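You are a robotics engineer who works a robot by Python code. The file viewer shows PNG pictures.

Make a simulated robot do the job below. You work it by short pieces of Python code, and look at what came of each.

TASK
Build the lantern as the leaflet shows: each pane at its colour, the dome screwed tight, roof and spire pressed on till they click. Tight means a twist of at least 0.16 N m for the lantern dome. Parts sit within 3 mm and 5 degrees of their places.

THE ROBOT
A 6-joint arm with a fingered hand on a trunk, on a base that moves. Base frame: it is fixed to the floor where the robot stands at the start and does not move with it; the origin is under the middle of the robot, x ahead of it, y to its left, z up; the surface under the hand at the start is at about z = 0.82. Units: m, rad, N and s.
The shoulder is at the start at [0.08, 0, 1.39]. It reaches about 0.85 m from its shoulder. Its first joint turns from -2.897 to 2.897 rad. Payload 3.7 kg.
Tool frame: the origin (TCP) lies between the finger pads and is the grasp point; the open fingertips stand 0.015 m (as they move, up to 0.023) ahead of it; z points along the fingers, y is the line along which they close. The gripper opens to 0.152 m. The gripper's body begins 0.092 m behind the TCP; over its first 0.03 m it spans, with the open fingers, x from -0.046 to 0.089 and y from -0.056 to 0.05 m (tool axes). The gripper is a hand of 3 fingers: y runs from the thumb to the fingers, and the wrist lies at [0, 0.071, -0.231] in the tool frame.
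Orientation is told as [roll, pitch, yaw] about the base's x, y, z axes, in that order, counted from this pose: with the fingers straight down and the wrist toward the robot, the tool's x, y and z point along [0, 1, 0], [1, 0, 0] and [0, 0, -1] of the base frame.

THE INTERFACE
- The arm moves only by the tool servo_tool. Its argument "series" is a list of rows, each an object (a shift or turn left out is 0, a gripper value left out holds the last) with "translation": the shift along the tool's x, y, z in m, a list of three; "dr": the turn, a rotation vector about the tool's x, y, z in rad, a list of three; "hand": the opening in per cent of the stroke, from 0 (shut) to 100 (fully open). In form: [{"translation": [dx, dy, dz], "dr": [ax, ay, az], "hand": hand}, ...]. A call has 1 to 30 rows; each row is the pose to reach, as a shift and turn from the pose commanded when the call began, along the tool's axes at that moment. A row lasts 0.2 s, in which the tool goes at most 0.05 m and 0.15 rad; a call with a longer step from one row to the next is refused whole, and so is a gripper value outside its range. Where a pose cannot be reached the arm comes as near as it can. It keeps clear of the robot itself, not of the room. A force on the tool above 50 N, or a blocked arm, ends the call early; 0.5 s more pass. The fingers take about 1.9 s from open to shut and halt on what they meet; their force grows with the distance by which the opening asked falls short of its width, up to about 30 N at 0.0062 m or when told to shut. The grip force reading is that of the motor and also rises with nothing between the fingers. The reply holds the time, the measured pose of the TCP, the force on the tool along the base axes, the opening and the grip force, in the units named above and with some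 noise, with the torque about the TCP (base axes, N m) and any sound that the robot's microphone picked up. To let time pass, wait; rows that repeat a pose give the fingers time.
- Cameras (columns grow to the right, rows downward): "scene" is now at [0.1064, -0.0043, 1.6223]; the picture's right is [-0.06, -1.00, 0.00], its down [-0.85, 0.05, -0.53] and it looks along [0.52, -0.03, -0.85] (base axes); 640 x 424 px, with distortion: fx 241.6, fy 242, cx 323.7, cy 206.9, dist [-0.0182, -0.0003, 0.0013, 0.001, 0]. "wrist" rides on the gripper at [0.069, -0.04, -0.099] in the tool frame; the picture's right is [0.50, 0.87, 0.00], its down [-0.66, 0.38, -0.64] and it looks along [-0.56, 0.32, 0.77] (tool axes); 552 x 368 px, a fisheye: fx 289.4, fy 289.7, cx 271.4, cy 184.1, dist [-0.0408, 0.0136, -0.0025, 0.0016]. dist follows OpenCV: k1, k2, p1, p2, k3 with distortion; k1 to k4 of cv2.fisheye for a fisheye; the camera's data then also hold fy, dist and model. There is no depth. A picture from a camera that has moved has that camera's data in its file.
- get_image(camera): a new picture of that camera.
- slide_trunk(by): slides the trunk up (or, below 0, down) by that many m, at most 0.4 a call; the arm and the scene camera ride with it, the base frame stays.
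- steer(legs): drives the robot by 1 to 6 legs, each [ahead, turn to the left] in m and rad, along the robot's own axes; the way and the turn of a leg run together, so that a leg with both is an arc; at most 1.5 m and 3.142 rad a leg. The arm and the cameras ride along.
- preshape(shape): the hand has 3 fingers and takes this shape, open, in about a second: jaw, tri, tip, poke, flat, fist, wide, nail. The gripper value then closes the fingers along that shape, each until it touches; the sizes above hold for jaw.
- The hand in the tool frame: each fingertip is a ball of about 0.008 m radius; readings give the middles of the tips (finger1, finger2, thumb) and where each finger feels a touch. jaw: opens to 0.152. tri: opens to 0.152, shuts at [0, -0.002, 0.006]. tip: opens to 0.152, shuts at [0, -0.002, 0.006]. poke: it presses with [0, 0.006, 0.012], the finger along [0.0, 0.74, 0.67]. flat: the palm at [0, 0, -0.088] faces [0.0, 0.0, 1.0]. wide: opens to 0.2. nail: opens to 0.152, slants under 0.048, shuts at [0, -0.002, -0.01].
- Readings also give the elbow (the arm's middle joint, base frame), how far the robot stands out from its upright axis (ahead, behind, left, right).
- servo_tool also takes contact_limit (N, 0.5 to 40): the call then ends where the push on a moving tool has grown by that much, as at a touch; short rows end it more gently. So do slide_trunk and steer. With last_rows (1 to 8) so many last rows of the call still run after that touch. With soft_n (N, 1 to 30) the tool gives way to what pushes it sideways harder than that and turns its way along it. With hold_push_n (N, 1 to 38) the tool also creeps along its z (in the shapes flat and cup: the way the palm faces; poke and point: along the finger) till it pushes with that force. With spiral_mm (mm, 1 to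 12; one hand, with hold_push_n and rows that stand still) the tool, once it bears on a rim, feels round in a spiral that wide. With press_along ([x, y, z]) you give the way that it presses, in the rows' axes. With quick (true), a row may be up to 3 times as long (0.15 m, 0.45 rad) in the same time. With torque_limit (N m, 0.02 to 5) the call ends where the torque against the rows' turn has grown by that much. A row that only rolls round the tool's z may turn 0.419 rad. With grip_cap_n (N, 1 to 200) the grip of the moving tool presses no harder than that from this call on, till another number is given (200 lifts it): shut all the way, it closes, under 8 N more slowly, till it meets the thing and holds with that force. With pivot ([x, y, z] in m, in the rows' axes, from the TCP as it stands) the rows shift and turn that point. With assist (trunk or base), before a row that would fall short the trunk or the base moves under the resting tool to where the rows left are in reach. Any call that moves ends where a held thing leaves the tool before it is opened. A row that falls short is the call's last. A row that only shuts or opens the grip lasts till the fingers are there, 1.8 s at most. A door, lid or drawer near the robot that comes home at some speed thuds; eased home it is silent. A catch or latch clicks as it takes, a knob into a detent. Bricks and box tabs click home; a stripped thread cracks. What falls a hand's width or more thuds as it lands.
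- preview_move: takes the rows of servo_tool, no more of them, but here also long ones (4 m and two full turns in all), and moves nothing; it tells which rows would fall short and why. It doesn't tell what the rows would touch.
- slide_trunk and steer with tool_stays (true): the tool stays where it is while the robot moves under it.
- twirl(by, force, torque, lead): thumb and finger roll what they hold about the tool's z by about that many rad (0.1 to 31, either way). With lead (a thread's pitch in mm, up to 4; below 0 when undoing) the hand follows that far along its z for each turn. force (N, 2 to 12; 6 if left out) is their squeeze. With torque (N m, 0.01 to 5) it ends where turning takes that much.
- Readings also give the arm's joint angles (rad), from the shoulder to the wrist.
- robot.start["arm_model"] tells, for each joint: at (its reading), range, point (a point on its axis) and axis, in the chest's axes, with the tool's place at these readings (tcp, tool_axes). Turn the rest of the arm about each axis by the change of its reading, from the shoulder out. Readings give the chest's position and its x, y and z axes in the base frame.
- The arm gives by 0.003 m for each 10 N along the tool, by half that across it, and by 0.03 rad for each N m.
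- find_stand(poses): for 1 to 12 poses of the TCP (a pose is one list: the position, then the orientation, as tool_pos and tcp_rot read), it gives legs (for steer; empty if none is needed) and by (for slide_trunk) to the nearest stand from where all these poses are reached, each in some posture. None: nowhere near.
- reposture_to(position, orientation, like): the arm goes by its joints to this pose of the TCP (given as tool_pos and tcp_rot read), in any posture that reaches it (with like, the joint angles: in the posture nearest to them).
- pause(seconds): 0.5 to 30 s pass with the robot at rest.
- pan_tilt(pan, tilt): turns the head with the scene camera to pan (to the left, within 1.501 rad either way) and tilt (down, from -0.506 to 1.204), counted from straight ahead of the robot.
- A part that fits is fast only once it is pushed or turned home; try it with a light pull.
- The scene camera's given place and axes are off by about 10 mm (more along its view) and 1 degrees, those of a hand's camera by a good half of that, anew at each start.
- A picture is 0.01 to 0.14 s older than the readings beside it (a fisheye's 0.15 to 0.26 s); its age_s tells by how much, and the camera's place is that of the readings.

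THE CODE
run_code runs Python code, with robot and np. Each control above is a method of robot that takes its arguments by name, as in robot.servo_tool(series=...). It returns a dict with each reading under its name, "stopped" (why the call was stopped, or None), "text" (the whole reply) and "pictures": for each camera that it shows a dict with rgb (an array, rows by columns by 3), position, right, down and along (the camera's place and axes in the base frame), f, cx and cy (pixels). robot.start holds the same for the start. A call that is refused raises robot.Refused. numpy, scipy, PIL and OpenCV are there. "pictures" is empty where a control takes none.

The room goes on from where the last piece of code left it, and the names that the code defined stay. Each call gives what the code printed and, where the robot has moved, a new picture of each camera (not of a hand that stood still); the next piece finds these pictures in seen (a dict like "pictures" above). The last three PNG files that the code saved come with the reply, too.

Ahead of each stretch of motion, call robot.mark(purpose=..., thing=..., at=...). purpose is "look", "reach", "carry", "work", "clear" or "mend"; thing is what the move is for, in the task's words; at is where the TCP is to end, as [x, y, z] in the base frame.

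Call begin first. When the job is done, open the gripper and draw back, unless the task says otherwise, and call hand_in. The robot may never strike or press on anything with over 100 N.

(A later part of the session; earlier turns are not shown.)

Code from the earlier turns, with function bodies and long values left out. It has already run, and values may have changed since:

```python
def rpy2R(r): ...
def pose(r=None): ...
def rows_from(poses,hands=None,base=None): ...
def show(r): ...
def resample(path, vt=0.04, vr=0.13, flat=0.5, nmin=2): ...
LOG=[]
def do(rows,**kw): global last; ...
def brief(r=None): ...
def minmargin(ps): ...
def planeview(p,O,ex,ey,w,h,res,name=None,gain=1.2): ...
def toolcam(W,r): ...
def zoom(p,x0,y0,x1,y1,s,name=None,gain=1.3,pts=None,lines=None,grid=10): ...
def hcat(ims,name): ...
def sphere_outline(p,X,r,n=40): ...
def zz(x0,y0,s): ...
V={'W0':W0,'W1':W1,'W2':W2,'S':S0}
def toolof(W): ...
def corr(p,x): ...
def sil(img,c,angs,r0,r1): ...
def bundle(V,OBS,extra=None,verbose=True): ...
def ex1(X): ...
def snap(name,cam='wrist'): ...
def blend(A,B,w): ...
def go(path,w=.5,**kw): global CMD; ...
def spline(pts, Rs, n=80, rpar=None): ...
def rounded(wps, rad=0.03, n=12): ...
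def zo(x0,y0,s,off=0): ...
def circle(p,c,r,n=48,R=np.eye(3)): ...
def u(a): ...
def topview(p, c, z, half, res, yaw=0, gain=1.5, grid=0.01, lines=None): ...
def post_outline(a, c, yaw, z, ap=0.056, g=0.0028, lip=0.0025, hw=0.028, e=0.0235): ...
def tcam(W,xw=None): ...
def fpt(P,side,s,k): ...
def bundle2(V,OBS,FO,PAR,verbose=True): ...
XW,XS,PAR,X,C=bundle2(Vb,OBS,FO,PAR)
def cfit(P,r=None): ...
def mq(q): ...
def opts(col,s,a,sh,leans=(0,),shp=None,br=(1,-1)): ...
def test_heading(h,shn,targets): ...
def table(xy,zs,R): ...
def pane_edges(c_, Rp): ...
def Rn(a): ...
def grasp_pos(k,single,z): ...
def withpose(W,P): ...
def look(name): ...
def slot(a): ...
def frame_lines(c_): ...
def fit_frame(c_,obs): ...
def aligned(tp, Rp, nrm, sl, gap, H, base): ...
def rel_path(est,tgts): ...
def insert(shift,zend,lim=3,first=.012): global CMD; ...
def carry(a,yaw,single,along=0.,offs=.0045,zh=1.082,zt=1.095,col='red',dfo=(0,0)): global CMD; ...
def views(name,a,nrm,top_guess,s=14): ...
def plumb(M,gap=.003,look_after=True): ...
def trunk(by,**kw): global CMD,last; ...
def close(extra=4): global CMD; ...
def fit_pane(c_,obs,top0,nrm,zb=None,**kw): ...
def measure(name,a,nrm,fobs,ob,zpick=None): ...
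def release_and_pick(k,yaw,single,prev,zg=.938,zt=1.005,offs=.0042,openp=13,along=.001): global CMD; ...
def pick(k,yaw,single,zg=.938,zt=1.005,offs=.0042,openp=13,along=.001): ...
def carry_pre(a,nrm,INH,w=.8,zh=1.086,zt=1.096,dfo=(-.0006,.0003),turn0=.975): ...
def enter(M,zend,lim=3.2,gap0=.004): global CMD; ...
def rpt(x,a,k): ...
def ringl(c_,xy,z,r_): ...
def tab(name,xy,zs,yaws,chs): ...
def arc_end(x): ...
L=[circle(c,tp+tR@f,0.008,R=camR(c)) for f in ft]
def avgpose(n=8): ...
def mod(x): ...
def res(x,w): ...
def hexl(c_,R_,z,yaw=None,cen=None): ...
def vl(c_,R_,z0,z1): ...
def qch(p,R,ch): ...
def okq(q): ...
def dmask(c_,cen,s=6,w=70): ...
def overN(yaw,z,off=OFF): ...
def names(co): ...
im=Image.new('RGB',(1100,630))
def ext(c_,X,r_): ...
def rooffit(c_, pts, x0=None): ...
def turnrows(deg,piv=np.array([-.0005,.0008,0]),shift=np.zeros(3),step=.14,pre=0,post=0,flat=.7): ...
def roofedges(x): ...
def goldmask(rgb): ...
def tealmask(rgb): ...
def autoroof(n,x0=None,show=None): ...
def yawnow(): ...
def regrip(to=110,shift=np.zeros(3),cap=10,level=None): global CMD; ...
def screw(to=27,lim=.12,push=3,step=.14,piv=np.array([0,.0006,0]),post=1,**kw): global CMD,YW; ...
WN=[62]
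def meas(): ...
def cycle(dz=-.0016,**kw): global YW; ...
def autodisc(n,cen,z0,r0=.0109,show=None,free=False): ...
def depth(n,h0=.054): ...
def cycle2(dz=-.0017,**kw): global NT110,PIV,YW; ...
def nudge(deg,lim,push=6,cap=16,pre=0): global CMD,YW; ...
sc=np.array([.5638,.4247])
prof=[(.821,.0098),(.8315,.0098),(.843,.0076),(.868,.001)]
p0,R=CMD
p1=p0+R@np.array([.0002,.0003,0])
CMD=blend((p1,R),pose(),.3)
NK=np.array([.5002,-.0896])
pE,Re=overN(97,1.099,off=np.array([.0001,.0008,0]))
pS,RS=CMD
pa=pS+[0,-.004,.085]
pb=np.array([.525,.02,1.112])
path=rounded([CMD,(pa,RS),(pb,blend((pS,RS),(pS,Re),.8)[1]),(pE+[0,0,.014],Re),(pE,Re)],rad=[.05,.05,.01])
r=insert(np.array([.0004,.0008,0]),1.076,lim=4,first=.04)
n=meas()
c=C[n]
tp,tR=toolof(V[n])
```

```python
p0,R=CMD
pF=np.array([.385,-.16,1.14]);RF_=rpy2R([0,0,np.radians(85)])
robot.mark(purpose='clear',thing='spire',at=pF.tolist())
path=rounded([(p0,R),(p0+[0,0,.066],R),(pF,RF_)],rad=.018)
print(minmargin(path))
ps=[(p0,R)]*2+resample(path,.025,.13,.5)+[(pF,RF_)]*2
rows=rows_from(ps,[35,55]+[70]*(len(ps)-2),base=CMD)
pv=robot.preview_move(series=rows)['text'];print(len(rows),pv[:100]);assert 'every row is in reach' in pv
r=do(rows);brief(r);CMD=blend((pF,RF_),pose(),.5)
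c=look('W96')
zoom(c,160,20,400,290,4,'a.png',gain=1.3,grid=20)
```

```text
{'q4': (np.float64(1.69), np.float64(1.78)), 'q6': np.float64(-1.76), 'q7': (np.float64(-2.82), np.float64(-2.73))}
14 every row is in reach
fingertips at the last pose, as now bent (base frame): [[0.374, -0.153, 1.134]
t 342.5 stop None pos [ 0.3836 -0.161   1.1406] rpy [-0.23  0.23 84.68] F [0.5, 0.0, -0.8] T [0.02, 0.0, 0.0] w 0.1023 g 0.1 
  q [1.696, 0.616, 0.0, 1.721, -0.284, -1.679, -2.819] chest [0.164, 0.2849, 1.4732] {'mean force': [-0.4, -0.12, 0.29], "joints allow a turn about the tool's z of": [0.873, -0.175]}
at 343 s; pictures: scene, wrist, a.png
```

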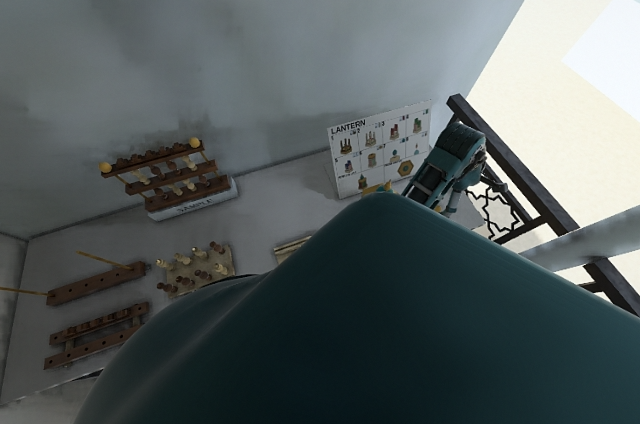

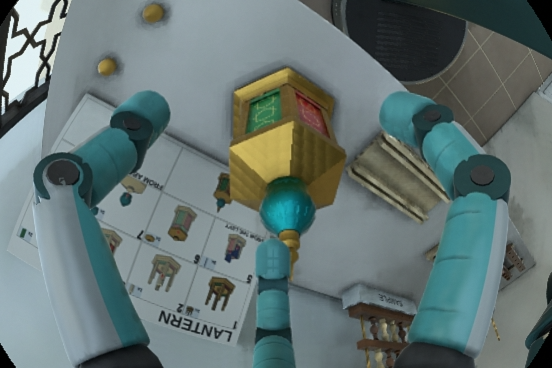

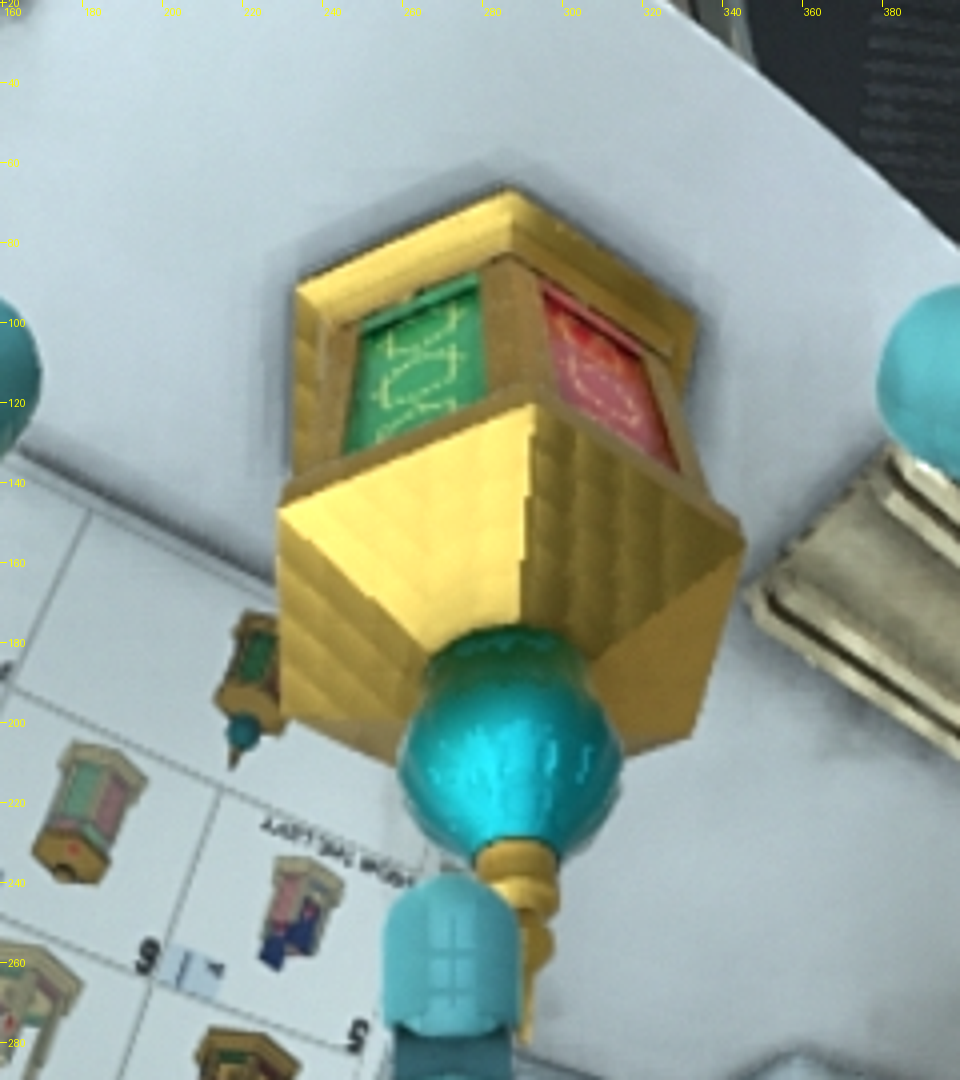

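```python
c=C['W96'];x,nt=autoroof('W96')
ax=x[:2];z0=x[2]-.9725
L=[ringl(c,ax,1.0005+z0,.024),ringl(c,ax,1.0618+z0,.0109),ringl(c,ax,1.0618+.011+z0,.0098),ringl(c,ax,1.0618+.048+z0,.001),hexl(c,.0768,x[2],yaw=x[3],cen=ax),hexl(c,.0768,x[2]-.011,yaw=x[3],cen=ax),hexl(c,.09,.821+z0,yaw=x[3],cen=ax)]
im=zoom(c,215,55,360,295,4.5,gain=1.3,grid=0,lines=L).rotate(180);im2=zoom(c,215,55,360,295,4.5,gain=1.3,grid=0).rotate(180);hcat([im,im2],'a.png')
print([ (r_['t'],r_['heard']) for r_ in LOG if r_.get('heard')])
```

```text
Traceback (most recent call last):
  File "code139", line 2, in <module>
    c=C['W96'];x,nt=autoroof('W96')
                    ~~~~~~~~^^^^^^^
  File "code118", line 37, in autoroof
    s2=least_squares(f,x,loss='soft_l1',f_scale=.3,x_scale=[1e-3,1e-3,1e-3,1]);x=s2.x
  File "code118", line 36, in f
    return ((proj(c_,X)-np.array([o[2] for o in obs]))*np.array([o[3] for o in obs])).sum(1)
             ~~~~^^^^^^
  File "code3", line 20, in proj
    X=np.atleast_2d(np.array(X,float)); c=(X-p['position'])@camR(p); K,D=KD(p)
                                           ~^~~~~~~~~~~~~~
ValueError: operands could not be broadcast together with shapes (1,0) (3,)
at 343 s; pictures: none, as the robot has not moved
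```

```python
c=C['W96']
x,f=rooffit(c,[((292.5,120),3,'s'),((228.8,147),4,'s'),((345.8,155),2,'s'),((229.5,199),5,'s'),((332.5,203.5),1,'s')]);print(x,f)
ax=x[:2];z0=x[2]-.9725
L=[ringl(c,ax,1.0005+z0,.024),ringl(c,ax,1.0618+z0,.0109),ringl(c,ax,1.0618+.011+z0,.0098),ringl(c,ax,1.0618+.048+z0,.001),hexl(c,.0768,x[2],yaw=x[3],cen=ax),hexl(c,.0768,x[2]-.011,yaw=x[3],cen=ax),hexl(c,.09,.821+z0,yaw=x[3],cen=ax)]
im=zoom(c,215,55,360,295,4.5,gain=1.3,grid=0,lines=L).rotate(180);im2=zoom(c,215,55,360,295,4.5,gain=1.3,grid=0).rotate(180);hcat([im,im2],'a.png')
print([ (r_['t'],r_['heard']) for r_ in LOG if r_.get('heard')])
```

```text
[ 0.4988 -0.0903  0.9737 -8.9576] [-0.   0.1 -0.4  0.4  0.3  0.1  0.1 -0.7  0.   0. ]
[(202.7, 'snap'), (338.2, 'snap')]
at 343 s; pictures: a.png
```

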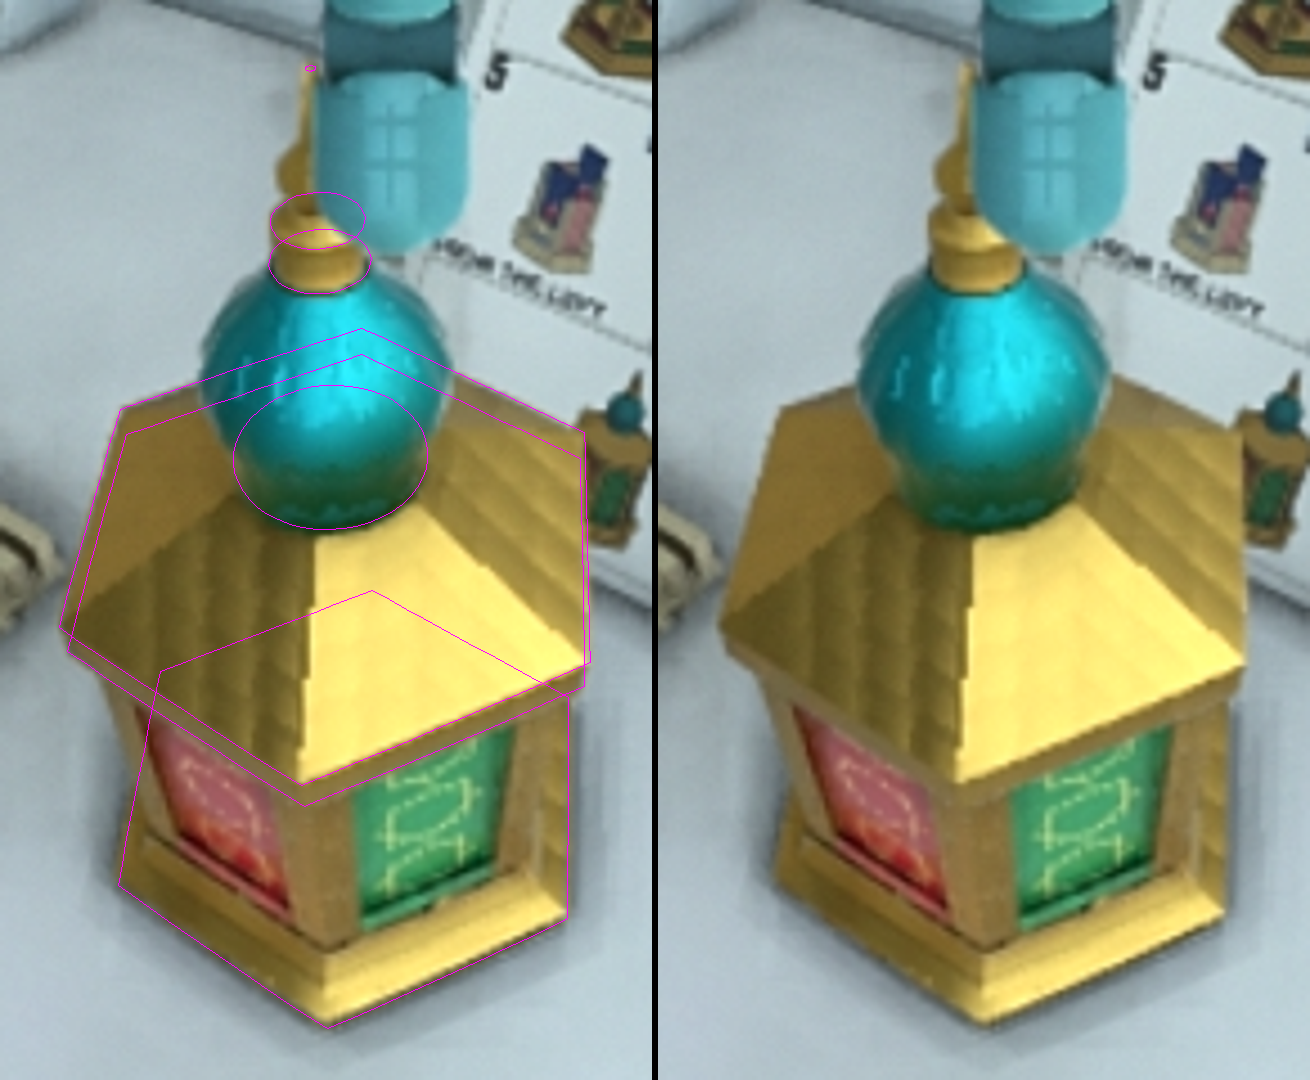

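Request:
hand_in()

```text
Handed in.
```

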